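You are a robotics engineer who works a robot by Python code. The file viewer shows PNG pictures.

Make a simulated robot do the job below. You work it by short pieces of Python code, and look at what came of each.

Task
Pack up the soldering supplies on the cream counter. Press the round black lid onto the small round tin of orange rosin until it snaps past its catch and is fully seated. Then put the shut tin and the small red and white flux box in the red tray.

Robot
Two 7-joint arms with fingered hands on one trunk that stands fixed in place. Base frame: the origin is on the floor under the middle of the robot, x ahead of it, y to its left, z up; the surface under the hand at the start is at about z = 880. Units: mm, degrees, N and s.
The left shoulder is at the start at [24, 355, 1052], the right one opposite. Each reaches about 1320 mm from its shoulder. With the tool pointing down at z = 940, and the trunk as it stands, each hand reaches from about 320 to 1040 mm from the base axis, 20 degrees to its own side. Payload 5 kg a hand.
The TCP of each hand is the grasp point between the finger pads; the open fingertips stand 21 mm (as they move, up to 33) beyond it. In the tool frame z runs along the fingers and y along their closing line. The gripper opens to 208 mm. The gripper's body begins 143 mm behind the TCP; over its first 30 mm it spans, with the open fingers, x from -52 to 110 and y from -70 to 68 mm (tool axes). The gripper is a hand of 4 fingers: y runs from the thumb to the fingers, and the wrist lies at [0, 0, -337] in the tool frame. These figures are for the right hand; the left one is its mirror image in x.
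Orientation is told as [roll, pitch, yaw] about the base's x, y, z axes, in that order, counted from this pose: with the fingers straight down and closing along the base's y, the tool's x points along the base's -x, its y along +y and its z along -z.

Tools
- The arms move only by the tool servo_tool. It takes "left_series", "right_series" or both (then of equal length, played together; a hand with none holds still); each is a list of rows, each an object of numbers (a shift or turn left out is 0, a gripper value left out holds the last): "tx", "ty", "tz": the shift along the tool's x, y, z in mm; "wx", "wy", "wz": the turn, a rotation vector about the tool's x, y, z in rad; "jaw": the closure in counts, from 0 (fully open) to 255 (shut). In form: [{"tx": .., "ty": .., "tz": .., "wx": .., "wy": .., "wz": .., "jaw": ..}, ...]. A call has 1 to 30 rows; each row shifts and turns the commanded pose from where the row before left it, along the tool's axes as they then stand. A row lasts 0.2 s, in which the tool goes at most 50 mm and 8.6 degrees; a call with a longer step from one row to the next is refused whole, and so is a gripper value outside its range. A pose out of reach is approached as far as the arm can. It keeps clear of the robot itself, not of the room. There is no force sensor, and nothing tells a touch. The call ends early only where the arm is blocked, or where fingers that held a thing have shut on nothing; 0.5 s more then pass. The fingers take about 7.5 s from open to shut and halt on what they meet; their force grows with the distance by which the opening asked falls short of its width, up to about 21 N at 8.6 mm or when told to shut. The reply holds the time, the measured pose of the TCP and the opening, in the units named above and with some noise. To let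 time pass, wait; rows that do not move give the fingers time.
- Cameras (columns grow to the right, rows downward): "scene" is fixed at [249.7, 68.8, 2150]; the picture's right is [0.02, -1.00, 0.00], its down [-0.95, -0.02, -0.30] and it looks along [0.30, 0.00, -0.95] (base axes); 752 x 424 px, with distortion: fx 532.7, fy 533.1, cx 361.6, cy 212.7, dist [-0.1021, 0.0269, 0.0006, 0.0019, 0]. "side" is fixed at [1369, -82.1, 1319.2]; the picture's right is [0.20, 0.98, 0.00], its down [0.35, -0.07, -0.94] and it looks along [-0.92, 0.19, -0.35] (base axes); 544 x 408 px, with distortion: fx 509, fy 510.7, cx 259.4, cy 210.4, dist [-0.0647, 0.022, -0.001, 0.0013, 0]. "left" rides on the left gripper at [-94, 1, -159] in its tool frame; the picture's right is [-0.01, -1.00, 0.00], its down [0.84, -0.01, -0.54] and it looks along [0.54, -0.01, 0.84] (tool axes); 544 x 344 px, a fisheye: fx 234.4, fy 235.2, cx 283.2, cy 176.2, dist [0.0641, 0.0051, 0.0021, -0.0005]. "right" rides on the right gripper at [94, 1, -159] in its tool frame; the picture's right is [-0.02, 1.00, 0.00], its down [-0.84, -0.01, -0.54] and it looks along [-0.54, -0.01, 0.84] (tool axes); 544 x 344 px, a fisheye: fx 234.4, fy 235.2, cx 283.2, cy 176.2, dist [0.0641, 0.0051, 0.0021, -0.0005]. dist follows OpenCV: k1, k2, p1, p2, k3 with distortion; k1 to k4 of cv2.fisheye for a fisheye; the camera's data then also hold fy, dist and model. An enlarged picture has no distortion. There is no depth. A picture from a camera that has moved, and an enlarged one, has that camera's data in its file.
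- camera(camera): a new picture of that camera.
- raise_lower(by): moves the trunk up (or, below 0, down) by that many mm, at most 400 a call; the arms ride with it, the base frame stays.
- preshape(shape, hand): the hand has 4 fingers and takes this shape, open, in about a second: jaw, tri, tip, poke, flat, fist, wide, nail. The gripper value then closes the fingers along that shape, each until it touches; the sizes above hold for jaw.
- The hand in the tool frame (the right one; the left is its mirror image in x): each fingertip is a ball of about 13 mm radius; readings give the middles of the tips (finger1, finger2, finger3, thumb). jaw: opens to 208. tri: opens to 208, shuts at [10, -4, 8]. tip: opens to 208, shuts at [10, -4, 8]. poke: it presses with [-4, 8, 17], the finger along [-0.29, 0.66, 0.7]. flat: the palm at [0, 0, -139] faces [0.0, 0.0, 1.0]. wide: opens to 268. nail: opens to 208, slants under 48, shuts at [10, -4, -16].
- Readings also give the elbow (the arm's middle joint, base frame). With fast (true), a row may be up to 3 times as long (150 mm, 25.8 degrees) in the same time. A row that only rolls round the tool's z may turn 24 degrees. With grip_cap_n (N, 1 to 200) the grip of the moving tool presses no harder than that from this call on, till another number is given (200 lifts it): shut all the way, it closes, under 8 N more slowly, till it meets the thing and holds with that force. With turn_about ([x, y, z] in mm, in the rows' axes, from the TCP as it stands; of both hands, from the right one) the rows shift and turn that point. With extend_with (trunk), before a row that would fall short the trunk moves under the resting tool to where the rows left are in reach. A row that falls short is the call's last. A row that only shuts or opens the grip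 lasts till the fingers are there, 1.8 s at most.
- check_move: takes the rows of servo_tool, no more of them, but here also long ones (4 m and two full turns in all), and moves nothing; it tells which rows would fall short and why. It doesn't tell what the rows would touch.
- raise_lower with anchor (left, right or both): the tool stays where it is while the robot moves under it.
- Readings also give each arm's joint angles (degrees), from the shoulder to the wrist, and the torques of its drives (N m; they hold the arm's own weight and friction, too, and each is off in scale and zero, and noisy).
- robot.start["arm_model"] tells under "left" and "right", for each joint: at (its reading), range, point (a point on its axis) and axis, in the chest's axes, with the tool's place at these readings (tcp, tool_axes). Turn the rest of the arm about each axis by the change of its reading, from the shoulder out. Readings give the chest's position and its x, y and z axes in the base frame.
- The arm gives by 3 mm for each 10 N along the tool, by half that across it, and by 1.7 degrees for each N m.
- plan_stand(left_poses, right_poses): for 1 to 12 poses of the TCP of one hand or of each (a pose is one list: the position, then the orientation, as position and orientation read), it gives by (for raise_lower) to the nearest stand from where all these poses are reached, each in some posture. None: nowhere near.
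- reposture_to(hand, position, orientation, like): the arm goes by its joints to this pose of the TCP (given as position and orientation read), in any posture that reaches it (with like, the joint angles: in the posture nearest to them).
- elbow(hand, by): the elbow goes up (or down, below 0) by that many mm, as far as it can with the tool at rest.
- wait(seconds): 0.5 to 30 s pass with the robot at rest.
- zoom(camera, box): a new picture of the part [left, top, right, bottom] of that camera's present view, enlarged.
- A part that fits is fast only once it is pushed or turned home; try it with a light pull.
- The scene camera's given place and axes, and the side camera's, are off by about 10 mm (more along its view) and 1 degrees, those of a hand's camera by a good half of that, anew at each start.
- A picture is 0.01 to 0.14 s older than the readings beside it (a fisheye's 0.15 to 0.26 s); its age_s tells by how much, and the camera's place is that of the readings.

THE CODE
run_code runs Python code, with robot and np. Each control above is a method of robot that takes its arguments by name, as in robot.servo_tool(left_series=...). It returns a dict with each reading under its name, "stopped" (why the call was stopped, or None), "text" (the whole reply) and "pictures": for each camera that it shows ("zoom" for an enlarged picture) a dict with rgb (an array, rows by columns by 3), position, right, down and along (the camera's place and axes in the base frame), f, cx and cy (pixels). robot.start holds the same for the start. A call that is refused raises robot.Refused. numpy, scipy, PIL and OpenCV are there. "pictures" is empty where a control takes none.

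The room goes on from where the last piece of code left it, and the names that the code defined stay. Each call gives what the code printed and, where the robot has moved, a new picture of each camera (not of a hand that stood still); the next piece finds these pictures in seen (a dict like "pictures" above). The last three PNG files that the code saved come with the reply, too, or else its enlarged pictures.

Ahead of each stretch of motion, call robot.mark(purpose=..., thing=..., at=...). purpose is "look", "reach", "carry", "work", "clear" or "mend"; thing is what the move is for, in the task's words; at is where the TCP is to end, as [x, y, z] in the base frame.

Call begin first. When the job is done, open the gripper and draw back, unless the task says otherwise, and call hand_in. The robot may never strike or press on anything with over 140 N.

Request:
begin()

```text
The code runs in /workdir/runs/start0.
time_s: 0.0
left_position: [718.9, 357.5, 1194.2]
left_orientation: [0.0, 0.0, 7.2]
left_finger_gap: 208.1
left_shape: jaw
left_fingertips: [[-29.1, 116.4, 7.2], [28.7, 116.9, 7.6], [30.0, -117.6, 8.1], [-29.6, -116.8, 8.3]]
left_joint angles: [127.9, 33.8, -94.2, 70.5, -65.2, 115.2, -41.6]
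left_joint torques: [52.22, -7.79, 27.22, -13.57, 0.31, 0.03, -0.45]
left_elbow: [379.6, 605.9, 1314.0]
right_position: [706.9, -203.9, 1218.4]
right_orientation: [-0.1, 0.2, 7.2]
right_finger_gap: 208.1
right_shape: jaw
right_fingertips: [[29.4, 115.9, 8.4], [-28.5, 116.1, 9.5], [-29.0, -116.0, 8.8], [29.0, -117.4, 7.6]]
right_joint angles: [127.3, 21.4, -89.8, 65.9, 117.3, -115.2, -46.3]
right_joint torques: [67.5, -4.64, 12.71, -11.82, -0.16, 0.3, 0.68]
right_elbow: [418.2, -508.5, 1341.9]
trunk travel left (down, up): [-430.0, 191.0]
chest position: [4.5, 1.0, 1051.4]
chest axes: [[0.9999, 0.0, -0.017], [0.0, 1.0, 0.0], [0.017, 0.0, 0.9999]]
at 0 s; pictures: scene, right, left, side
```

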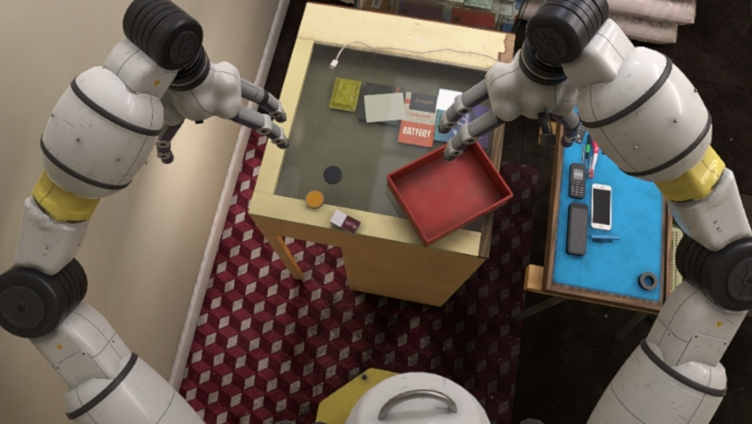

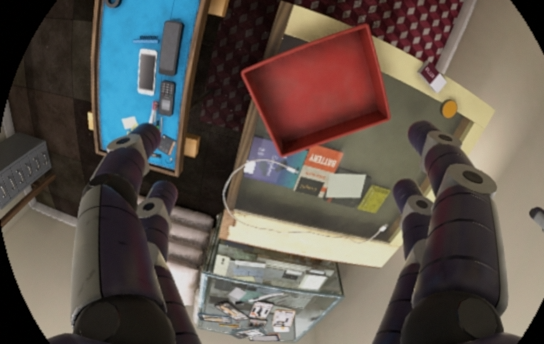

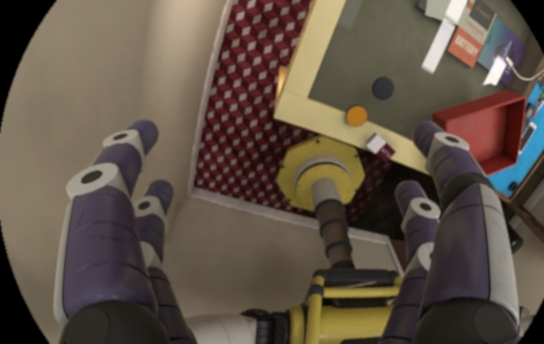

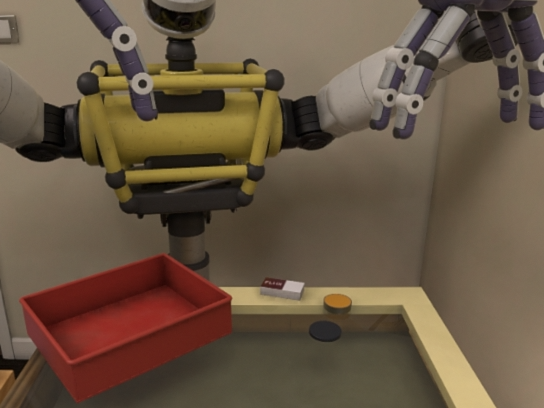

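```python
import json
print(robot.start.keys())
print(json.dumps(robot.start["arm_model"]))
for k,v in robot.start["pictures"].items():
    print(k,{a:(b if a!='rgb' else b.shape) for a,b in v.items()})
z1=robot.zoom(camera="scene",box=[285,155,385,245])
z2=robot.zoom(camera="side",box=[250,260,370,350])
z3=robot.zoom(camera="left",box=[325,65,415,165])
for z in (z1,z2,z3):
    print(z['text']); print({a:(b if a!='rgb' else b.shape) for a,b in z['pictures']['zoom'].items()})
```

```text
dict_keys(['stopped', 'text', 'time_s', 'left_position', 'left_orientation', 'left_finger_gap', 'left_shape', 'left_fingertips', 'left_joint angles', 'left_joint torques', 'left_elbow', 'right_position', 'right_orientation', 'right_finger_gap', 'right_shape', 'right_fingertips', 'right_joint angles', 'right_joint torques', 'right_elbow', 'trunk travel left (down, up)', 'chest position', 'chest axes', 'pictures', 'arm_model'])
{"left": {"at": [127.92, 33.8, -94.21, 70.54, -65.2, 115.16, -41.62], "range": [[-66.0, 170.0], [-23.0, 147.0], [-147.0, 147.0], [2.0, 144.0], [-164.0, 164.0], [-115.0, 115.0], [-172.0, 172.0]], "point": [[20.0, 268.6, 0.0], [20.0, 355.3, 0.0], [120.3, 440.4, 78.1], [372.1, 608.0, 270.8], [490.4, 548.0, 351.0], [705.9, 357.3, 490.8], [706.8, 357.3, 435.8]], "axis": [[0.0, -1.0, 0.0], [-0.6146, 0.0, 0.7888], [-0.6556, -0.5562, -0.5107], [0.5807, 0.061, -0.8118], [-0.6735, 0.5961, -0.437], [0.6587, 0.7524, 0.0111], [-0.0172, 0.0004, 0.9999]], "slides": [false, false, false, false, false, false, false], "tcp": [711.7, 357.2, 153.7], "tool_axes": [[-0.992, -0.1249, -0.017], [-0.1249, 0.9922, -0.0025], [0.0172, -0.0004, -0.9999]]}, "right": {"at": [127.34, 21.43, -89.78, 65.91, 117.27, -115.17, -46.31], "range": [[-66.0, 170.0], [-23.0, 147.0], [-147.0, 147.0], [2.0, 144.0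], [-164.0, 164.0], [-115.0, 115.0], [-172.0, 172.0]], "point": [[20.0, -268.6, 0.0], [20.0, -355.3, 0.0], [133.2, -411.2, 86.3], [407.9, -506.9, 296.1], [513.7, -427.9, 377.4], [694.5, -203.8, 516.6], [695.4, -203.8, 461.6]], "axis": [[0.0, -1.0, 0.0], [0.6065, 0.0, -0.7951], [0.7401, -0.3653, 0.5646], [-0.6076, -0.0035, 0.7942], [0.5651, 0.7007, 0.4354], [0.7744, -0.6325, 0.0127], [0.017, 0.0007, -0.9999]], "slides": [false, false, false, false, false, false, false], "tcp": [700.2, -203.6, 179.5], "tool_axes": [[-0.9923, -0.1231, -0.017], [-0.1231, 0.9924, -0.0014], [0.017, 0.0007, -0.9999]]}}
scene {'position': array([ 249.7,   68.8, 2150. ]), 'right': array([ 0.0163, -0.9999,  0.    ]), 'down': array([-0.9537, -0.0155, -0.3003]), 'along': array([ 0.3002,  0.0049, -0.9539]), 'f': 532.7, 'cx': 361.6, 'cy': 212.7, 'fy': 533.1, 'dist': array([-0.1021,  0.0269,  0.0006,  0.0019,  0.    ]), 'model': 'radial', 'age_s': 0.09, 'rgb': (424, 752, 3)}
right {'position': array([ 613. , -215.4, 1379.1]), 'right': array([-0.1095,  0.994 ,  0.001 ]), 'down': array([0.8368, 0.0916, 0.5397]), 'along': array([ 0.5365,  0.0599, -0.8418]), 'f': 234.4, 'cx': 283.2, 'cy': 176.2, 'fy': 235.2, 'dist': array([ 0.0641,  0.0051,  0.0021, -0.0005]), 'model': 'fisheye', 'age_s': 0.253, 'rgb': (344, 544, 3)}
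left {'position': array([ 812.6,  370.9, 1354. ]), 'right': array([ 1.393e-01, -9.902e-01, -6.000e-04]), 'down': array([-0.8333, -0.1175,  0.5402]), 'along': array([-0.535 , -0.0748, -0.8415]), 'f': 234.4, 'cx': 283.2, 'cy': 176.2, 'fy': 235.2, 'dist': array([ 0.0641,  0.0051,  0.0021, -0.0005]), 'model': 'fisheye', 'age_s': 0.173, 'rgb': (344, 544, 3)}
side {'position': array([1369. ,  -82.1, 1319.2]), 'right': array([0.2048, 0.9788, 0.    ]), 'down': array([ 0.3472, -0.0726, -0.935 ]), 'along': array([-0.9152,  0.1915, -0.3547]), 'f': 509.0, 'cx': 259.4, 'cy': 210.4, 'fy': 510.7, 'dist': array([-0.0647,  0.022 , -0.001 ,  0.0013,  0.    ]), 'model': 'radial', 'age_s': 0.059, 'rgb': (408, 544, 3)}
4.66 times; it has an f, cx and cy of its own
{'position': array([ 249.7,   68.8, 2150. ]), 'right': array([ 0.0163, -0.9999,  0.    ]), 'down': array([-0.9537, -0.0155, -0.3003]), 'along': array([ 0.3002,  0.0049, -0.9539]), 'f': 2482.8, 'cx': 500.6, 'cy': 269.8, 'age_s': 0.09, 'rgb': (421, 752, 3)}
4.50 times; it has an f, cx and cy of its own
{'position': array([1369. ,  -82.1, 1319.2]), 'right': array([0.2048, 0.9788, 0.    ]), 'down': array([ 0.3472, -0.0726, -0.935 ]), 'along': array([-0.9152,  0.1915, -0.3547]), 'f': 2289.5, 'cx': 42.9, 'cy': -222.0, 'age_s': 0.059, 'rgb': (410, 544, 3)}
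4.59 times; it has an f, cx and cy of its own
{'position': array([ 812.6,  370.9, 1354. ]), 'right': array([ 1.393e-01, -9.902e-01, -6.000e-04]), 'down': array([-0.8333, -0.1175,  0.5402]), 'along': array([-0.535 , -0.0748, -0.8415]), 'f': 1076.2, 'cx': -179.3, 'cy': 595.5, 'age_s': 0.173, 'rgb': (544, 544, 3)}
at 0 s; pictures: 002_zoom.png, 003_zoom.png, 004_zoom.png
```

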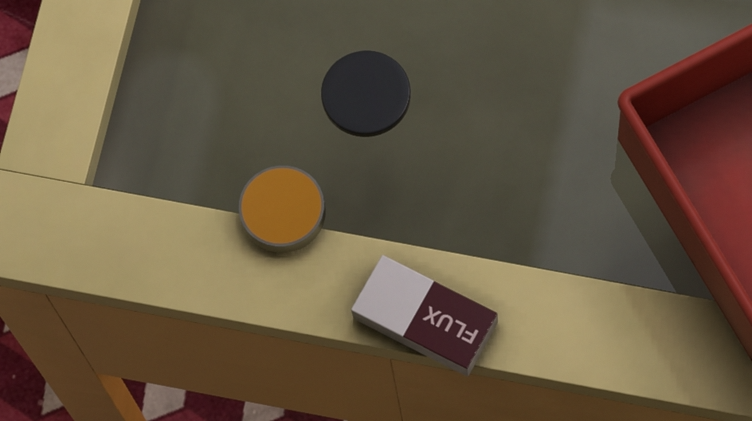

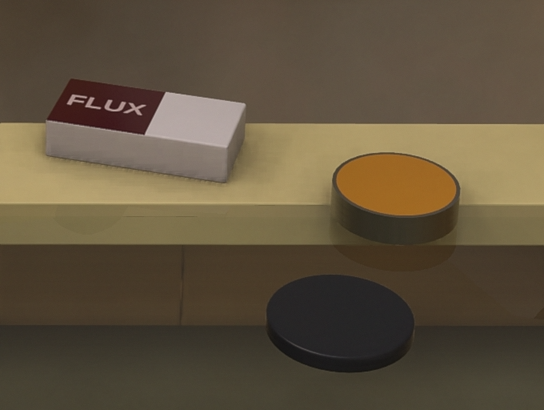

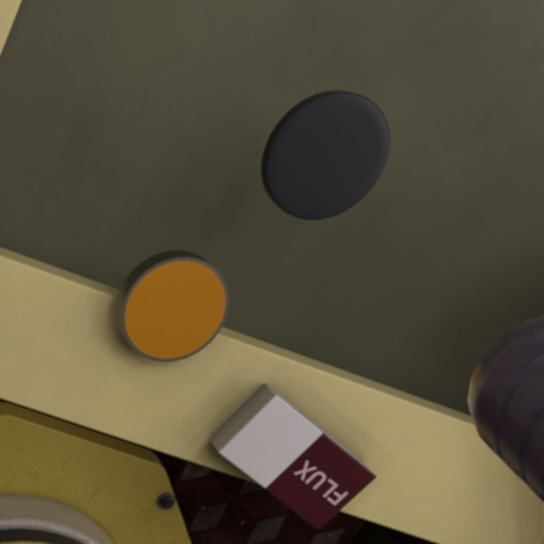

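```python
import cv2
from PIL import Image
from scipy.spatial.transform import Rotation as Rot
def ray(p,u,v):
    if 'model' in p and p.get('model')=='fisheye':
        K=np.array([[p['f'],0,p['cx']],[0,p['fy'],p['cy']],[0,0,1]])
        x,y=cv2.fisheye.undistortPoints(np.array([[[u,v]]],float),K,np.array(p['dist'],float)).ravel()
    elif 'model' in p:
        K=np.array([[p['f'],0,p['cx']],[0,p['fy'],p['cy']],[0,0,1]])
        x,y=cv2.undistortPoints(np.array([[[u,v]]],float),K,np.array(p['dist'],float)).ravel()
    else:
        x,y=(u-p['cx'])/p['f'],(v-p['cy'])/p['f']
    d=x*np.array(p['right'])+y*np.array(p['down'])+np.array(p['along'])
    return np.array(p['position'],float),d/np.linalg.norm(d)
def onz(p,u,v,z):
    o,d=ray(p,u,v); return o+d*(z-o[2])/d[2]
def proj(p,X):
    X=np.atleast_2d(np.array(X,float))-p['position']
    c=np.stack([X@p['right'],X@p['down'],X@p['along']],1)
    if p.get('model')=='fisheye':
        K=np.array([[p['f'],0,p['cx']],[0,p['fy'],p['cy']],[0,0,1]])
        return cv2.fisheye.projectPoints(c[None],np.zeros(3),np.zeros(3),K,np.array(p['dist'],float))[0][0]
    if 'model' in p:
        K=np.array([[p['f'],0,p['cx']],[0,p['fy'],p['cy']],[0,0,1]])
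        return cv2.projectPoints(c,np.zeros(3),np.zeros(3),K,np.array(p['dist'],float))[0][:,0]
    return np.stack([p['f']*c[:,0]/c[:,2]+p['cx'],p['f']*c[:,1]/c[:,2]+p['cy']],1)
def tri(rs):
    A=np.zeros((3,3));b=np.zeros(3)
    for o,d in rs:
        M=np.eye(3)-np.outer(d,d);A+=M;b+=M@o
    X=np.linalg.solve(A,b)
    return X,[round(float(np.linalg.norm(np.cross(X-o,d))),1) for o,d in rs]
np.set_printoptions(precision=2,suppress=True)
S1,D1,L1=[z['pictures']['zoom'] for z in (z1,z2,z3)]
print('tin',tri([ray(S1,282,206),ray(D1,395.5,184),ray(L1,175,310)]))
print('lid',tri([ray(S1,366,92),ray(D1,340,317),ray(L1,327,156)]))
print('tin',tri([ray(S1,282,206),ray(D1,395.5,184)]),tri([ray(L1,175,310),ray(D1,395.5,184)]),tri([ray(S1,282,206),ray(L1,175,310)]))
R1=robot.zoom(camera="right",box=[400,50,480,130])['pictures']['zoom']
D2=robot.zoom(camera="side",box=[285,280,375,348])['pictures']['zoom']
S2=robot.zoom(camera="scene",box=[370,130,530,260])['pictures']['zoom']
```

```text
tin (array([683.06, 193.65, 883.64]), [0.7, 1.2, 1.6])
lid (array([752.44, 149.91, 878.4 ]), [1.7, 1.9, 2.3])
tin (array([682.06, 193.4 , 884.27]), [0.3, 0.3]) (array([683.95, 193.58, 884.47]), [1.3, 1.3]) (array([683.59, 193.68, 880.82]), [0.4, 0.4])
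at 0 s; pictures: 005_zoom.png, 006_zoom.png, 007_zoom.png
```

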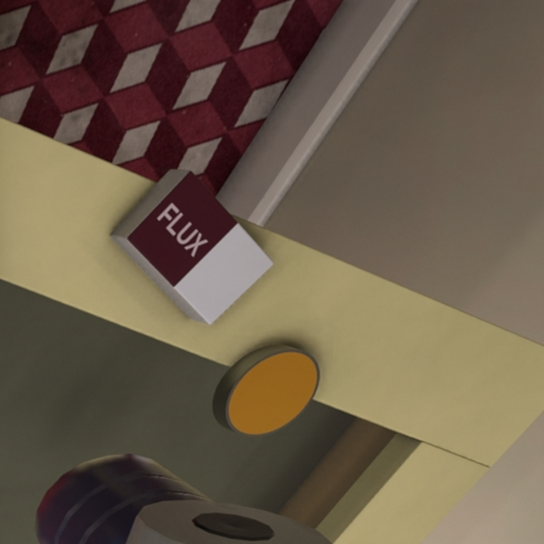

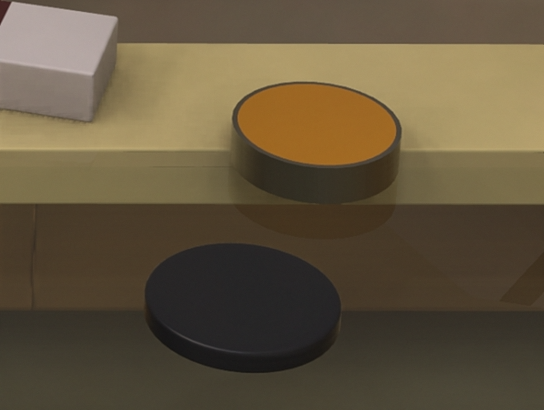

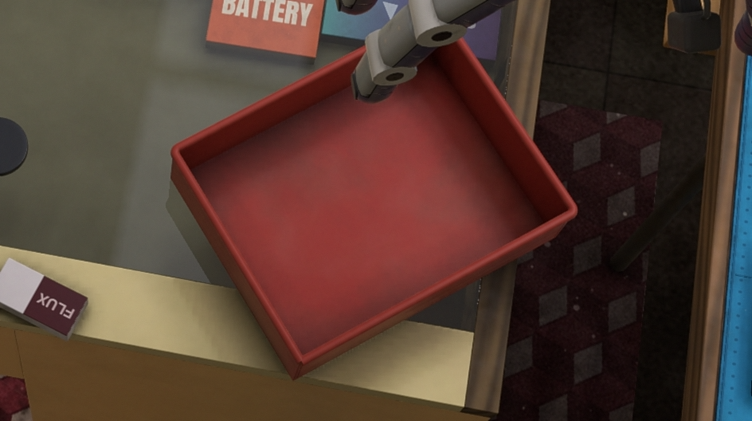

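```python
def orange(p):
    im=p['rgb'].astype(float)
    hsv=cv2.cvtColor(p['rgb'],cv2.COLOR_RGB2HSV)
    m=((hsv[...,0]>8)&(hsv[...,0]<22)&(hsv[...,1]>170)&(hsv[...,2]>110)).astype(np.uint8)
    cs,_=cv2.findContours(m,cv2.RETR_EXTERNAL,cv2.CHAIN_APPROX_NONE)
    c=max(cs,key=cv2.contourArea)[:,0].astype(float)
    return c
def fitc(P):
    A=np.c_[2*P[:,0],2*P[:,1],np.ones(len(P))]; s=np.linalg.lstsq(A,(P[:,:2]**2).sum(1),rcond=None)[0]
    r=np.sqrt(s[2]+s[0]**2+s[1]**2); return np.array([s[0],s[1],r,np.std(np.hypot(P[:,0]-s[0],P[:,1]-s[1]))])
def circ(p,pts,z): return fitc(np.array([onz(p,u,v,z) for u,v in pts]))
for n,p in (('S',S1),('D',D1),('D2',D2),('L',L1),('R',R1)):
    c=orange(p); print(n,circ(p,c,884),circ(p,c,890))
print('tin outer',circ(D2,[(233,118),(401,132),(305,82),(330,168)],884), circ(S1,[(239,206),(325,206),(282,166),(282,247)],884))
print('lid',circ(D2,[(145,294),(341,306),(232,243),(255,357)],878), circ(S1,[(321,92),(410,92),(366,50),(366,134)],878))
# heights
for z in (874,872,870,868): print(z,proj(D2,[683+22,193.5-8,z]),proj(D2,[752.4+23,150-8,z]))
print(proj(D2,[683+22,193.5-8,884]),proj(D2,[752.4+23,150-8,878]))
# box top corners
B={'wf':[ray(S1,384,256),ray(D1,228,149),ray(L1,275,394),ray(R1,211,323)],
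 'wn':[ray(S1,352,310),ray(D1,245,103),ray(L1,219,451),ray(R1,273,264)],
 'rf':[ray(S1,497,313),ray(D1,46,121),ray(L1,376,476),ray(R1,128,238)],
 'rn':[ray(S1,467,369),ray(D1,70,79),ray(L1,320,529),ray(R1,190,171)]}
for k,v in B.items(): print(k,tri(v))
print('box bottom wf',tri([ray(D1,226,181),ray(L1,265,384),ray(R1,193,320)]))
print('box bottom rf',tri([ray(D1,46,154),ray(R1,111,235)]))
P0=robot.start['pictures']
print('tray',tri([ray(S2,175,151),ray(P0['side'],230,297),ray(P0['right'],389,119)]),tri([ray(S2,299,368),ray(P0['side'],165,255),ray(P0['right'],366,25)]),tri([ray(S2,575,210),ray(P0['side'],22,300),ray(P0['right'],242,72)]),tri([ray(P0['side'],72,364),ray(P0['right'],282,155)]))
print('frame corner',tri([ray(S1,86,185),ray(R1,420,441),ray(P0['side'],404,305)]))
```

```text
S [682.73 194.26  20.59   0.15] [680.67 193.67  20.49   0.15]
D [681.43 193.38  20.67   0.35] [690.9  189.58  20.39   0.35]
D2 [681.49 193.43  20.91   0.26] [690.97 189.63  20.62   0.26]
L [684.42 194.69  21.47   0.13] [686.06 196.94  21.19   0.13]
R [691.16 205.2   21.     0.18] [690.21 200.1   20.75   0.17]
tin outer [681.92 193.45  22.85   0.08] [682.08 193.68  23.12   0.05]
lid [749.17 149.52  24.89   0.24] [751.34 151.23  24.61   0.15]
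874 [[316.3 203. ]] [[247.31 375.73]]
872 [[315.9 209.4]] [[246.93 382.59]]
870 [[315.49 215.79]] [[246.55 389.43]]
868 [[315.09 222.16]] [[246.17 396.26]]
[[318.34 170.86]] [[248.07 361.98]]
wf (array([656.05, 139.73, 892.9 ]), [4.5, 3.5, 0.8, 6.6])
wn (array([625.94, 155.49, 893.75]), [4.7, 3.5, 1.2, 6.9])
rf (array([624.21,  78.45, 894.41]), [3.6, 4.1, 0.7, 6.4])
rn (array([593.71,  93.95, 894.57]), [4.0, 3.8, 1.0, 6.7])
box bottom wf (array([658.45, 140.18, 881.5 ]), [5.1, 2.5, 4.4])
box bottom rf (array([627.9 ,  77.95, 882.81]), [4.6, 4.6])
tray (array([727.54,  11.65, 940.94]), [3.1, 3.5, 4.7]) (array([560.69, -77.36, 937.1 ]), [4.0, 2.2, 5.4]) (array([ 679.89, -286.88,  941.22]), [2.0, 2.6, 4.3]) (array([ 842.08, -195.77,  938.42]), [3.5, 3.5])
frame corner (array([702.12, 304.01, 875.4 ]), [6.5, 7.1, 1.8])
at 0 s; pictures: none, as the robot has not moved
```

```python
a=robot.zoom(camera="side",box=[355,75,445,143])['pictures']['zoom']
b=robot.zoom(camera="side",box=[100,60,190,128])['pictures']['zoom']
c=robot.zoom(camera="left",box=[380,105,490,235])['pictures']['zoom']
```

```text
at 0 s; pictures: 008_zoom.png, 009_zoom.png, 010_zoom.png
```

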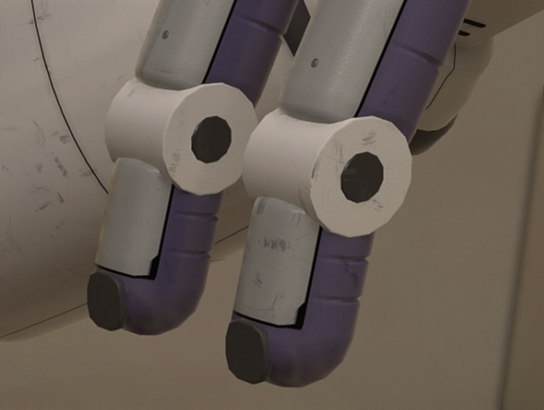

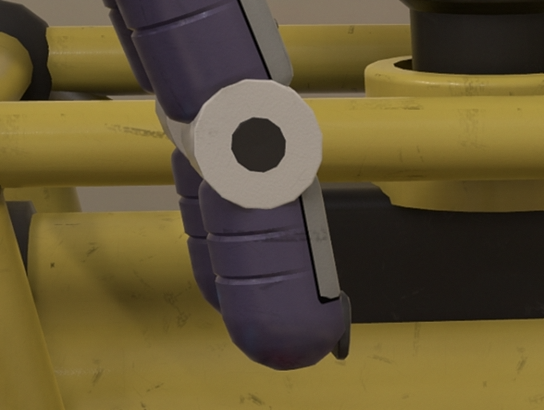

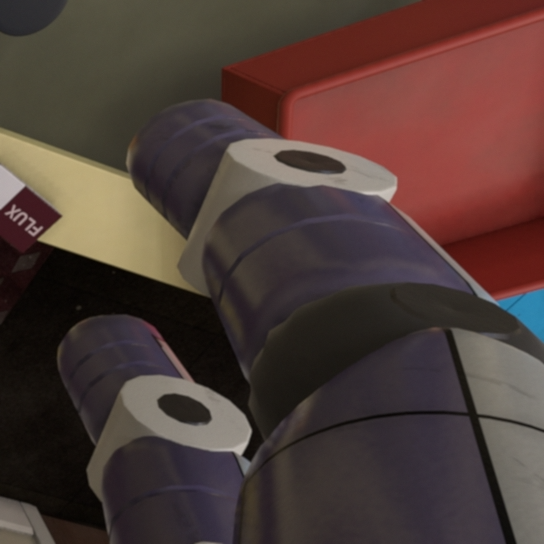

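```python
from scipy.optimize import least_squares
from scipy.spatial import ConvexHull
from scipy import ndimage as ndi
def dark_contour(p,seed,thr=None):
    im=p['rgb'].astype(float); g=cv2.GaussianBlur(im[...,1],(0,0),0.8)
    n=180; pts=[]
    ins=g[int(seed[1]),int(seed[0])]
    for a in np.linspace(0,2*np.pi,n,endpoint=False):
        r=np.arange(5,200,0.25); u=seed[0]+r*np.cos(a); v=seed[1]+r*np.sin(a)
        col=np.stack([ndi.map_coordinates(cv2.GaussianBlur(im[...,k],(0,0),1.0),[v,u],order=1,mode='nearest') for k in range(3)],1)
        s=(col[:,0]+col[:,1])/2-col[:,2]
        i=np.argmax(s>thr); pts.append((u[i],v[i]))
    return np.array(pts)
def cyl_res(p,pts,x,y,r,z0,z1):
    a=np.linspace(0,2*np.pi,180,endpoint=False)
    X=np.r_[np.c_[x+r*np.cos(a),y+r*np.sin(a),np.full(180,z0)],np.c_[x+r*np.cos(a),y+r*np.sin(a),np.full(180,z1)]]
    h=ConvexHull(proj(p,X)); return (pts@h.equations[:,:2].T+h.equations[:,2]).max(1)
for n,p,seed in (('D2',D2,(243,305)),('D1',D1,(340,320)),('L1',L1,(326,155)),('S1',S1,(366,92))):
    pts=dark_contour(p,seed,5)
    s=least_squares(lambda q:cyl_res(p,pts,q[0],q[1],q[2],873,873+q[3]),[751,150,24.7,5],loss='soft_l1',f_scale=0.5)
    print(n,s.x,np.std(s.fun))
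R0=np.diag([-1.,1,-1])
def Rof(o): return Rot.from_euler('xyz',o,degrees=True).as_matrix()@R0
def show(r,h='left'):
    print('t',r['time_s'],'stopped',r['stopped'])
    for k in ('position','orientation','finger_gap','shape','fingertips','joint angles','joint torques','elbow'):
        if h+'_'+k in r: print(' ',h,k,r[h+'_'+k])
robot.mark(purpose="reach",thing="round black lid",at=[742,152,895])
r=robot.preshape(shape="nail",hand="left"); print(r['text'])
```

```text
D2 [749.07 149.3   24.02   5.41] 1.4673418942300247
D1 [749.   149.26  23.91   5.33] 0.9065319886444183
L1 [753.93 149.    24.91   2.67] 0.2456882415007669
S1 [752.95 151.45  24.3    1.99] 0.1630027780154077
time_s: 0.9
left_position: [719.0, 357.5, 1194.2]
left_orientation: [0.0, 0.0, 7.2]
left_finger_gap: 208.1
left_shape: nail
left_fingertips: [[-29.1, 116.4, 7.2], [28.7, 116.9, 7.6], [30.0, -117.6, 8.1], [-29.6, -116.8, 8.3]]
left_joint angles: [127.9, 33.8, -94.2, 70.5, -65.2, 115.2, -41.6]
left_joint torques: [52.48, -8.44, 26.61, -13.63, 0.27, 0.24, -0.4]
left_elbow: [379.6, 605.9, 1314.0]
right_position: [707.0, -203.9, 1218.4]
right_orientation: [-0.1, 0.2, 7.2]
right_finger_gap: 208.1
right_shape: jaw
right_fingertips: [[29.4, 115.9, 8.4], [-28.5, 116.1, 9.5], [-29.0, -116.0, 8.8], [29.0, -117.4, 7.6]]
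right_joint angles: [127.3, 21.4, -89.8, 65.9, 117.3, -115.2, -46.3]
right_joint torques: [67.67, -5.09, 12.52, -12.77, -0.2, 0.35, 0.71]
right_elbow: [418.2, -508.5, 1341.9]
trunk travel left (down, up): [-430.0, 191.0]
chest position: [4.5, 1.0, 1051.4]
chest axes: [[0.9999, 0.0, -0.017], [0.0, 1.0, 0.0], [0.017, 0.0, 0.9999]]
at 1 s; pictures: scene, side
```

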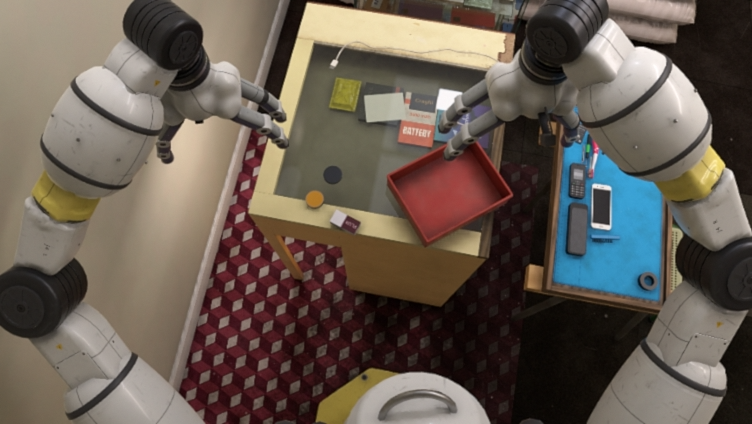

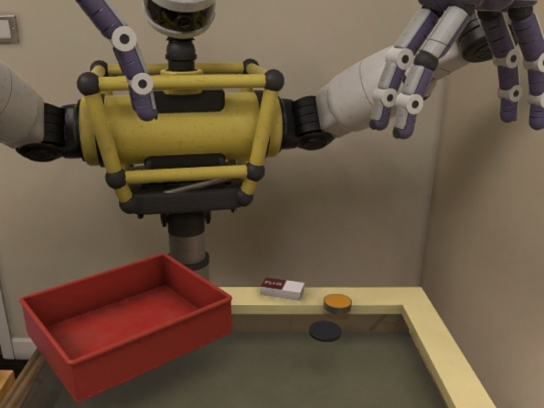

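```python
from scipy.spatial.transform import Slerp
CMD={h:[np.array(r[h+'_position'],float),Rof(r[h+'_orientation'])] for h in ('left','right')}
JAW={'left':0,'right':0}
def rows_from(h,poses,jaws=None):
    p,R=CMD[h]; rows=[]
    for i,(q,Q) in enumerate(poses):
        t=R.T@(q-p); w=Rot.from_matrix(R.T@Q).as_rotvec()
        row=dict(tx=float(t[0]),ty=float(t[1]),tz=float(t[2]),wx=float(w[0]),wy=float(w[1]),wz=float(w[2]))
        if jaws is not None and jaws[i] is not None: row['jaw']=float(jaws[i])
        rows.append(row); p,R=q,Q
    return rows
def ease(n):
    s=np.arange(1,n+1)/n; return s*s*(3-2*s)
def path(h,pts,ori=None,n=10,e=True):
    # bezier through control points pts (last is the goal)
    p,R=CMD[h]; C=[p]+[np.array(q,float) for q in pts]
    Q=R if ori is None else (Rof(ori) if np.ndim(ori)==1 else ori)
    sl=Slerp([0,1],Rot.from_matrix([R,Q])); out=[]
    for s in (ease(n) if e else np.arange(1,n+1)/n):
        c=list(C)
        while len(c)>1: c=[a*(1-s)+b*s for a,b in zip(c[:-1],c[1:])]
        out.append((c[0],sl(min(s,1)).as_matrix()))
    return out
LOG=[]
def play(pl,jaws=None,check=False,**kw):
    args={h+'_series':rows_from(h,ps,(jaws or {}).get(h)) for h,ps in pl.items()}
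    if check: return robot.check_move(**args)
    r=robot.servo_tool(**args,**kw)
    for h,ps in pl.items():
        if r['stopped']: CMD[h]=[np.array(r[h+'_position'],float),Rof(r[h+'_orientation'])]
        else: CMD[h]=[ps[-1][0].copy(),ps[-1][1].copy()]
    LOG.append(r); return r
def cnt(mm): return 255*(1-mm/208.)
print(play({'left':path('left',[[735,200,1120],[742,152,1000],[742,152,893]],[0,0,0],20)},check=True)['text'])
ps=path('left',[[730,260,1150],[738,190,1050]],[0,0,0],22)
r=play({'left':ps},{'left':[cnt(90)]*22}); print(r['text'])
```

```text
every row is in reach
left fingertips at the last pose, as now bent (base frame): [[770.0, 269.0, 884.0], [712.0, 269.0, 884.0], [712.0, 35.0, 884.0], [770.0, 35.0, 884.0]]
time_s: 5.8
left_position: [738.5, 189.8, 1049.2]
left_orientation: [0.0, -0.2, 0.2]
left_finger_gap: 89.8
left_shape: nail
left_fingertips: [[-29.0, 57.4, 9.1], [28.3, 57.9, 8.7], [29.7, -56.4, 8.6], [-29.0, -57.9, 9.1]]
left_joint angles: [126.2, 24.4, -106.3, 78.6, -58.8, 95.9, -38.7]
left_joint torques: [54.04, -0.63, 28.41, -16.9, 0.16, 0.05, -0.36]
left_elbow: [417.0, 532.8, 1317.7]
right_position: [707.0, -203.8, 1218.4]
right_orientation: [-0.1, 0.2, 7.2]
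right_finger_gap: 208.1
right_shape: jaw
right_fingertips: [[29.4, 115.9, 8.4], [-28.5, 116.1, 9.5], [-29.0, -116.0, 8.8], [29.0, -117.4, 7.6]]
right_joint angles: [127.3, 21.4, -89.7, 65.9, 117.2, -115.2, -46.3]
right_joint torques: [67.39, -4.52, 12.52, -12.51, -0.14, 0.27, 0.65]
right_elbow: [418.2, -508.5, 1341.9]
left joints allow a turn about the tool's z of: [140.0, -230.0]
trunk travel left (down, up): [-430.0, 191.0]
chest position: [4.6, 1.0, 1051.1]
chest axes: [[0.9999, 0.0, -0.0172], [0.0, 1.0, 0.0], [0.0172, 0.0, 0.9999]]
at 6 s; pictures: scene, left, side
```

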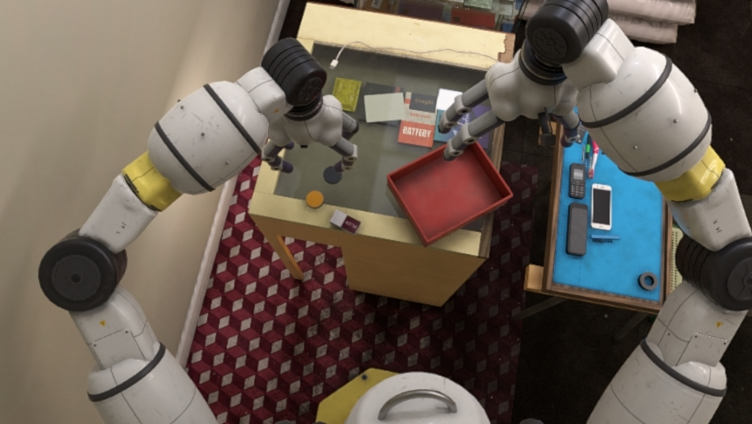

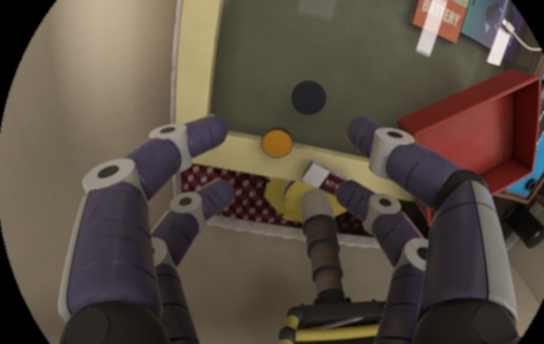

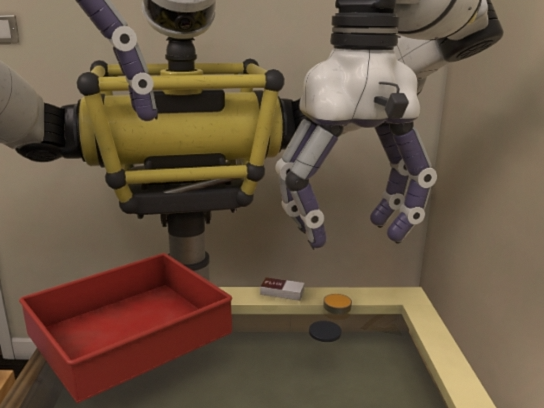

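```python
def Z(cam,box): return robot.zoom(camera=cam,box=[int(b) for b in box])['pictures']['zoom']
rA=r; LA=Z('left',[240,70,360,200]); LAfull=seen['left']
DA=Z('side',[270,170,450,305]); SA=Z('scene',[250,120,380,215])
ps=path('left',[[741,160,1020],[742,154,960]],[0,0,0],10)
r=play({'left':ps},{'left':[cnt(56)]*10}); show(r); rB=r
LB=Z('left',[200,70,370,230]); DB=Z('side',[260,235,410,350]); SB=Z('scene',[280,130,380,215])
```

```text
t 8.3 stopped None
  left position [740.8, 153.3, 961.0]
  left orientation [0.0, -0.1, 0.2]
  left finger_gap 56.0
  left shape nail
  left fingertips [[-29.2, 41.1, -8.3], [28.5, 40.7, -8.1], [29.2, -40.0, -7.8], [-28.9, -41.3, -7.9]]
  left joint angles [121.6, 23.0, -107.8, 83.0, -61.7, 89.0, -34.6]
  left joint torques [56.46, 1.95, 30.26, -17.39, 0.15, 0.08, -0.41]
  left elbow [446.0, 523.9, 1289.9]
at 8 s; pictures: scene, left, side, 020_zoom.png, 021_zoom.png, 022_zoom.png
```

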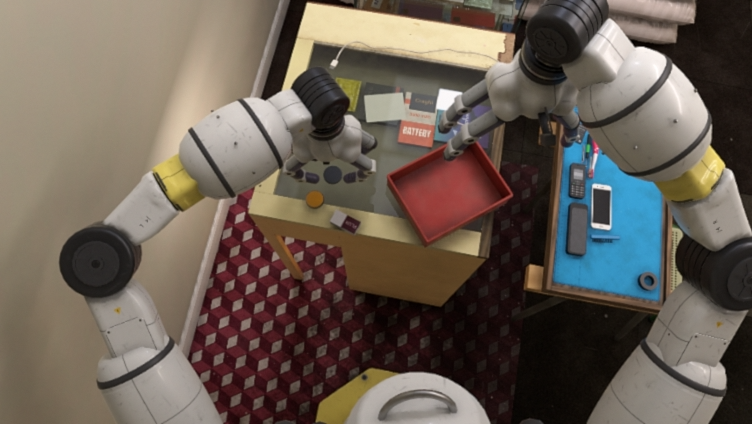

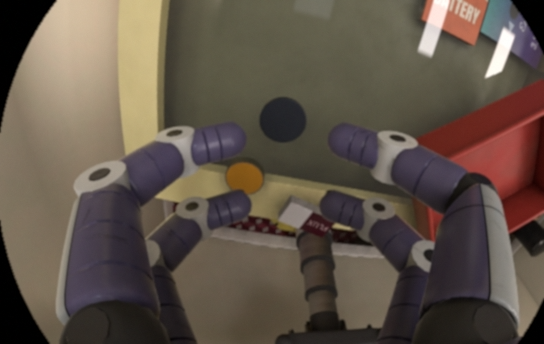

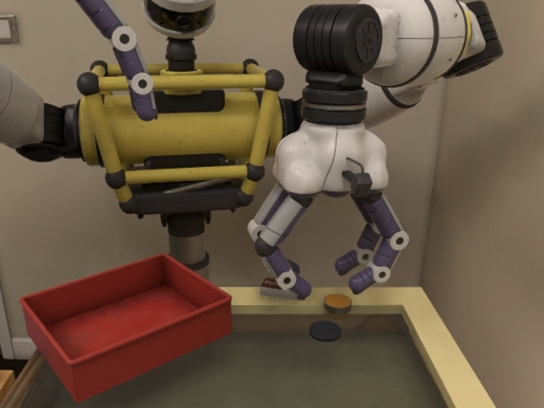

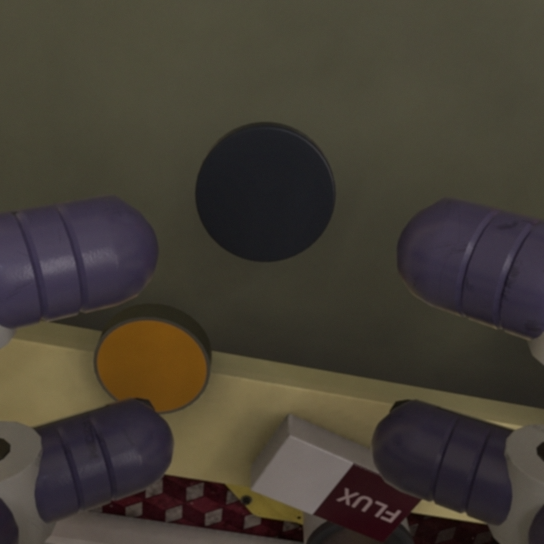

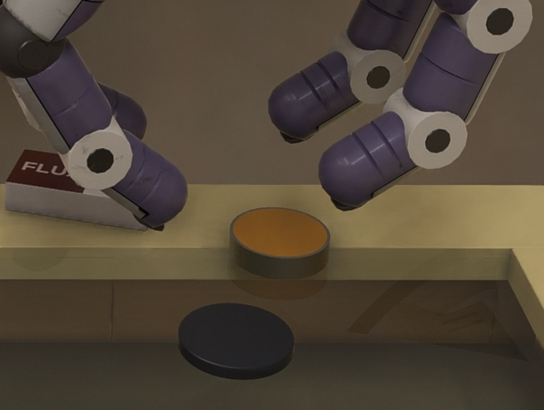

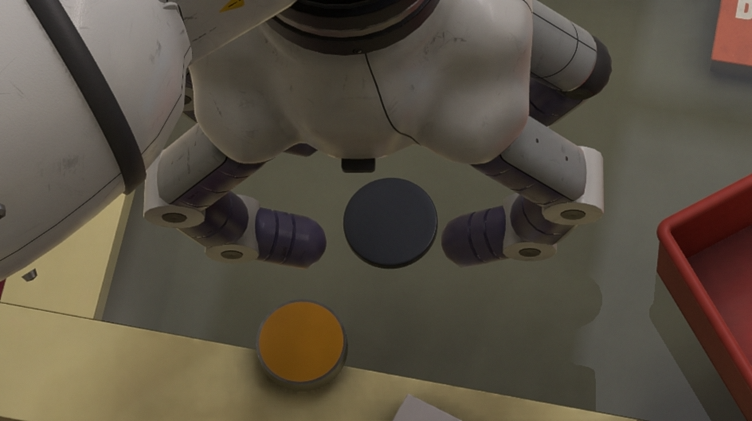

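```python
def tips_base(r,h='left'):
    return np.array(r[h+'_position'])+np.array(r[h+'_fingertips'])@Rof(r[h+'_orientation']).T
def overlay(p,curves,name,scale=2):
    im=cv2.resize(p['rgb'],None,fx=scale,fy=scale,interpolation=cv2.INTER_CUBIC)
    im=(255*(im/255.)**0.7).astype(np.uint8)
    for c in curves:
        for u,v in c:
            if abs(u)<5000 and abs(v)<5000: cv2.circle(im,(int(round((u+.5)*scale-.5)),int(round((v+.5)*scale-.5))),1,(0,255,0),-1)
    Image.fromarray(im).save(name)
def ball_outline(p,X,r=13,n=48):
    d=X-p['position']; D=np.linalg.norm(d); d/=D
    a=np.cross(d,[0,1,0.01]); a/=np.linalg.norm(a); b=np.cross(d,a)
    t=np.linspace(0,2*np.pi,n,endpoint=False); rr=r*D/np.sqrt(D*D-r*r)
    return proj(p,X+rr*(np.outer(np.cos(t),a)+np.outer(np.sin(t),b)))
DB2=Z('side',[285,245,385,320])
T=tips_base(rB)
for n,p in (('LB',LB),('DB2',DB2),('SB',SB)):
    overlay(p,[ball_outline(p,X.copy()) for X in T],n+'.png')
```

```text
at 8 s; pictures: LB.png, DB2.png, SB.png
```

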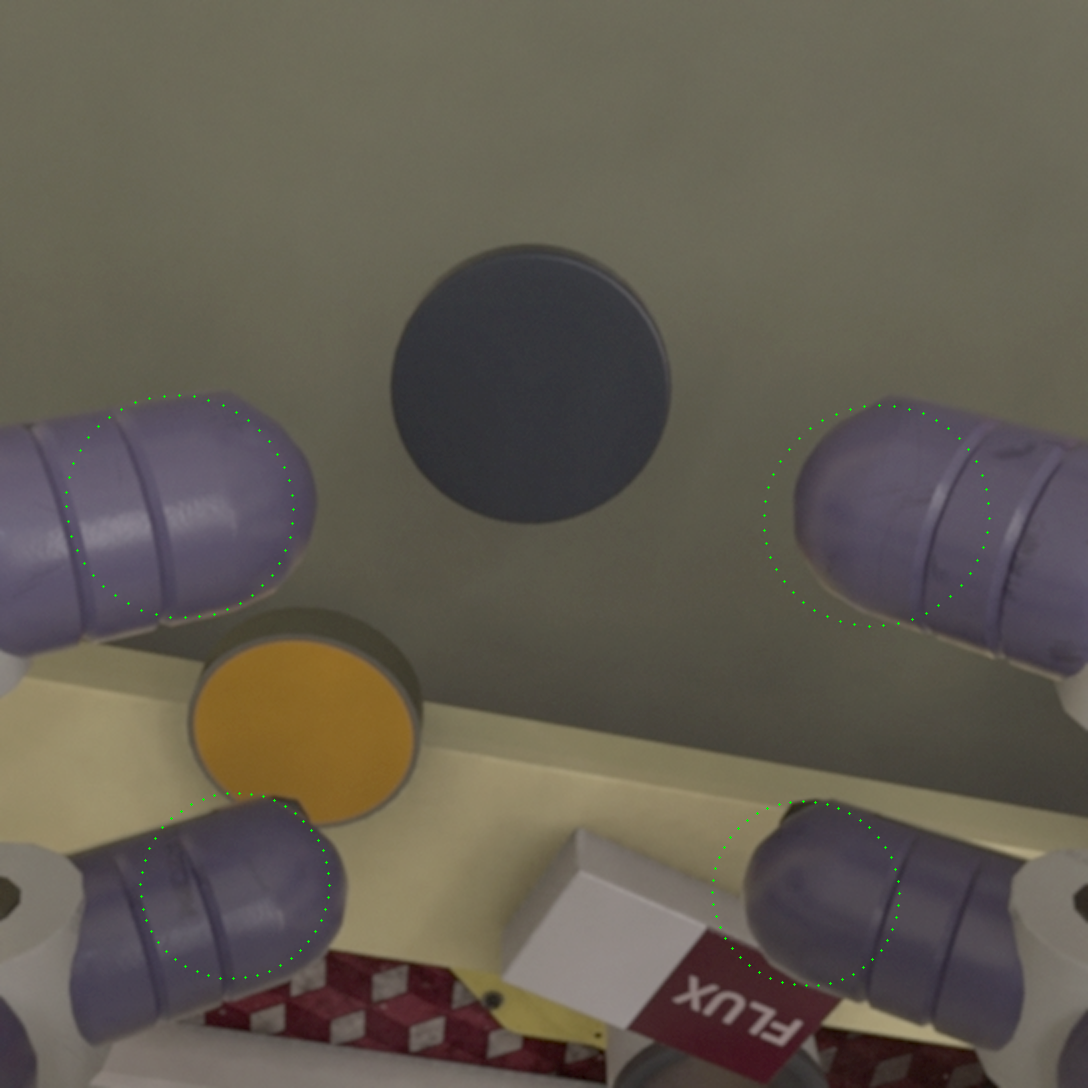

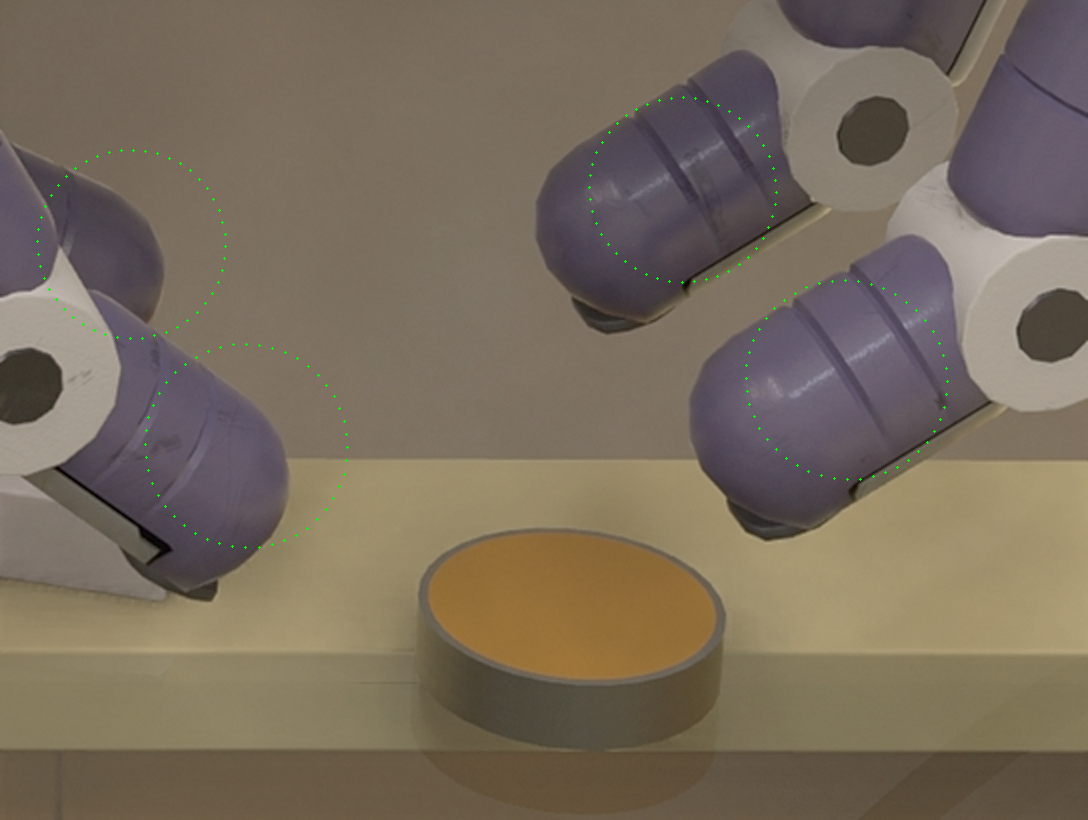

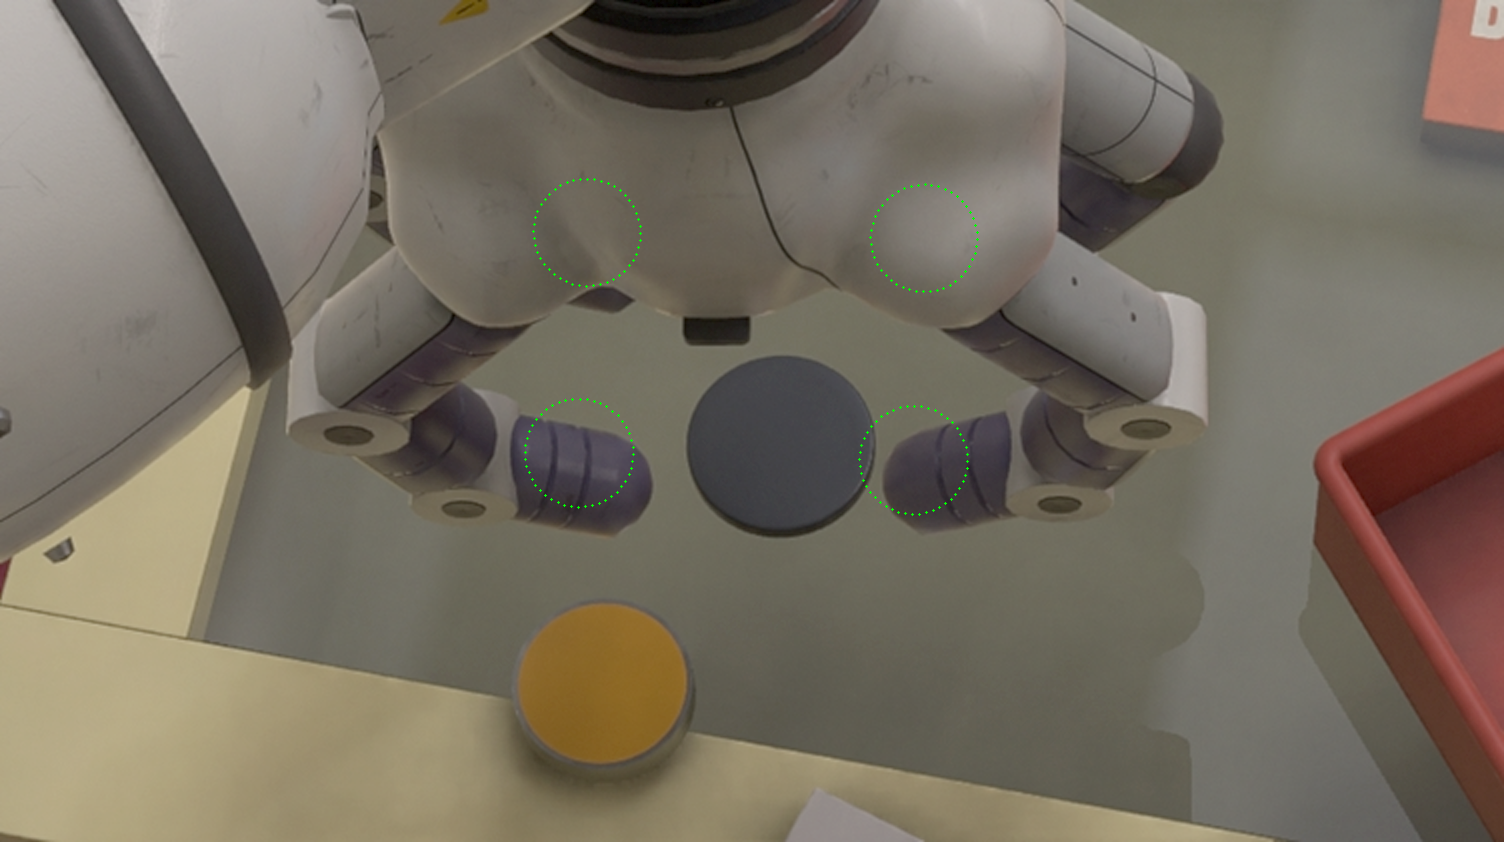

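```python
def corr(p,c):
    q=dict(p); M=np.stack([p['right'],p['down'],p['along']],1)
    M2=M@Rot.from_rotvec(np.radians(c[3:6])).as_matrix()
    q['position']=np.array(p['position'])+M@c[:3]; q['right'],q['down'],q['along']=M2.T
    return q
def h2(u,v): return np.array([(u+.5)/2-.5,(v+.5)/2-.5])
nomB=np.array([[-29,41,-8],[29,41,-8],[29,-41,-8],[-29,-41,-8.]])
TB=np.array(rB['left_position'])+nomB@Rof(rB['left_orientation']).T
ctrl=[('left',LB,TB[0],h2(206,502)),('left',LB,TB[1],h2(255,888)),('left',LB,TB[2],h2(836,894)),('left',LB,TB[3],h2(904,508)),
('side',DB2,TB[0],h2(788,423)),('side',DB2,TB[1],h2(627,229)),('side',DB2,TB[2],h2(72,272)),('side',DB2,TB[3],h2(190,482)),
('scene',SB,TB[1],h2(599,481)),('scene',SB,TB[2],h2(937,478))]
def orange_sub(p,n=60):
    c=orange(p); ctr=c.mean(0); im=cv2.GaussianBlur(p['rgb'].astype(float),(0,0),0.7); s=im[...,0]-im[...,2]
    out=[]
    for q in c[np.linspace(0,len(c)-1,n,endpoint=False).astype(int)]:
        d=(q-ctr)/np.linalg.norm(q-ctr); t=np.arange(-4,3,0.1); P=q+np.outer(t,d)
        v=ndi.map_coordinates(s,[P[:,1],P[:,0]],order=3); out.append(P[np.argmin(np.gradient(v))])
    return np.array(out)
tinobs=[(c,p,orange_sub(p)) for c,p in (('scene',S1),('side',D2),('left',L1),('left',LA),('left',LB),('right',R1))]
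tinobs[4]=(tinobs[4][0],LB,tinobs[4][2][tinobs[4][2][:,1]<392])
def lid_edge(p,seed,n=60,rmax=130):
    im=cv2.GaussianBlur(p['rgb'].astype(float),(0,0),0.8); s=(im[...,0]+im[...,1])/2
    c0=dark_contour(p,seed,5)[::180//n]; out=[]
    for q in c0:
        d=(q-seed)/np.linalg.norm(q-seed); t=np.arange(-3,7,0.1); P=q+np.outer(t,d)
        v=ndi.map_coordinates(s,[P[:,1],P[:,0]],order=3); out.append(P[np.argmax(np.gradient(v))])
    return np.array(out)
lidobs=[(c,p,lid_edge(p,proj(p,[751,150,877])[0])) for c,p in (('scene',S1),('side',D2),('left',L1),('left',LA),('left',LB))]
boxobs=[[('scene',S1,384,256),('side',D1,228,149),('left',L1,275,394),('right',R1,211,323),('left',LB,289,434)],
[('scene',S1,352,310),('side',D1,245,103),('left',L1,219,451),('right',R1,273,264),('left',LB,251,488.5)],
[('scene',S1,497,313),('side',D1,46,121),('left',L1,376,476),('right',R1,128,238)],
[('scene',S1,467,369),('side',D1,70,79),('left',L1,320,529),('right',R1,190,171),('left',LB,382,541)]]
trayobs=[[('scene',S2,175,151),('side',P0['side'],230,297),('right',P0['right'],389,119)],[('scene',S2,299,368),('side',P0['side'],165,255),('right',P0['right'],366,25)],[('scene',S2,575,210),('side',P0['side'],22,300),('right',P0['right'],242,72)]]
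cams=['left','side','scene','right']
def unpack(x): return {c:x[6*i:6*i+6] for i,c in enumerate(cams)},x[24:28],x[28:33],x[33:].reshape(-1,3)
def res(x):
    C,tin,lid,pts=unpack(x); out=[]
    for c in cams:
        s=0.55 if c in('left','right') else 1
        out+=list(C[c][:3]/(np.array([6,6,10])*s))+list(C[c][3:]/(0.6*s))
    for c,p,X,uv in ctrl: out+=list((proj(corr(p,C[c]),X)[0]-uv)/1.5)
    for c,p,e in tinobs: out+=list(cyl_res(corr(p,C[c]),e,tin[0],tin[1],tin[3],tin[2],tin[2]+0.01)/2.5)
    for c,p,e in lidobs: out+=list(cyl_res(corr(p,C[c]),e,lid[0],lid[1],lid[3],lid[2],lid[2]+lid[4])/2.5)
    for i,ob in enumerate(boxobs+trayobs):
        for c,p,u,v in ob: out+=list((proj(corr(p,C[c]),pts[i])[0]-[u,v])/(1.5 if i<4 else 2.5))
    return np.array(out)
x0=np.r_[np.zeros(24),683,193,884,21,752,150,873,24.7,5.5,656,140,893,626,155,893,624,78,893,594,94,893,727,12,940,560,-77,940,680,-287,940]
s=least_squares(res,x0,loss='soft_l1')
CAL,tin,lid,pts=unpack(s.x); sd=np.sqrt(np.diag(np.linalg.inv(s.jac.T@s.jac)))
print(CAL); print('tin',tin,sd[24:28]); print('lid',lid,sd[28:33]); print(pts); print(s.cost,s.fun[24:44])
for c,p,e in tinobs: print(c,np.sqrt(np.mean(cyl_res(corr(p,CAL[c]),e,tin[0],tin[1],tin[3],tin[2],tin[2]+.01)**2)))
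for c,p,e in lidobs: print(c,np.sqrt(np.mean(cyl_res(corr(p,CAL[c]),e,lid[0],lid[1],lid[3],lid[2],lid[2]+lid[4])**2)))
TA=tips_base(rA)
for n,p,c in (('DA',DA,'side'),('SA',SA,'scene')):
    q=corr(p,CAL[c]); overlay(q,[ball_outline(q,X.copy()) for X in TA],n+'.png')
def ring(p,x,y,z,r,n=60):
    a=np.linspace(0,2*np.pi,n,endpoint=False); return proj(p,np.c_[x+r*np.cos(a),y+r*np.sin(a),np.full(n,z)])
q=corr(D2,CAL['side']); overlay(q,[ring(q,*tin[:3],23),ring(q,*tin[:2],lid[2],23),ring(q,*lid[:4]),ring(q,*lid[:2],lid[2]+lid[4],lid[3])],'D2.png')
```

```text
{'left': array([-3.69,  1.17,  3.04,  0.3 ,  0.18,  0.28]), 'side': array([ 1.81, -0.02, -1.61,  0.31,  0.33, -0.78]), 'scene': array([-0.36, -0.03, -3.35,  0.18, -0.28,  1.03]), 'right': array([-2.16, -0.26, -2.57, -0.18,  0.41, -0.36])}
tin [686.52 200.42 892.99  21.4 ] [0.49 0.35 0.56 0.08]
lid [754.62 156.22 881.71  24.32   5.62] [0.4  0.28 0.55 0.1  0.34]
[[ 656.87  144.97  896.27]
 [ 626.91  160.75  897.32]
 [ 624.59   83.77  896.99]
 [ 594.38   99.44  896.99]
 [ 727.44   16.74  942.23]
 [ 558.83  -71.99  936.29]
 [ 679.51 -283.21  939.4 ]]
158.89600346369292 [-1.    0.29 -0.98  0.68  1.01 -0.52 -0.08 -0.01 -0.75  0.17  0.42  0.08
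 -0.38  1.73  0.12 -0.83  0.3   0.18  0.54  0.45]
scene 0.2676603328650704
side 0.4747353898579534
left 0.3117144432472176
left 0.5978381550251826
left 7.468559485375806
right 0.3123156594635893
scene 0.27873205546403074
side 0.8351991574763783
left 0.4911999848900747
left 1.4400125405262467
left 1.8485422425523341
at 8 s; pictures: DA.png, SA.png, D2.png
```

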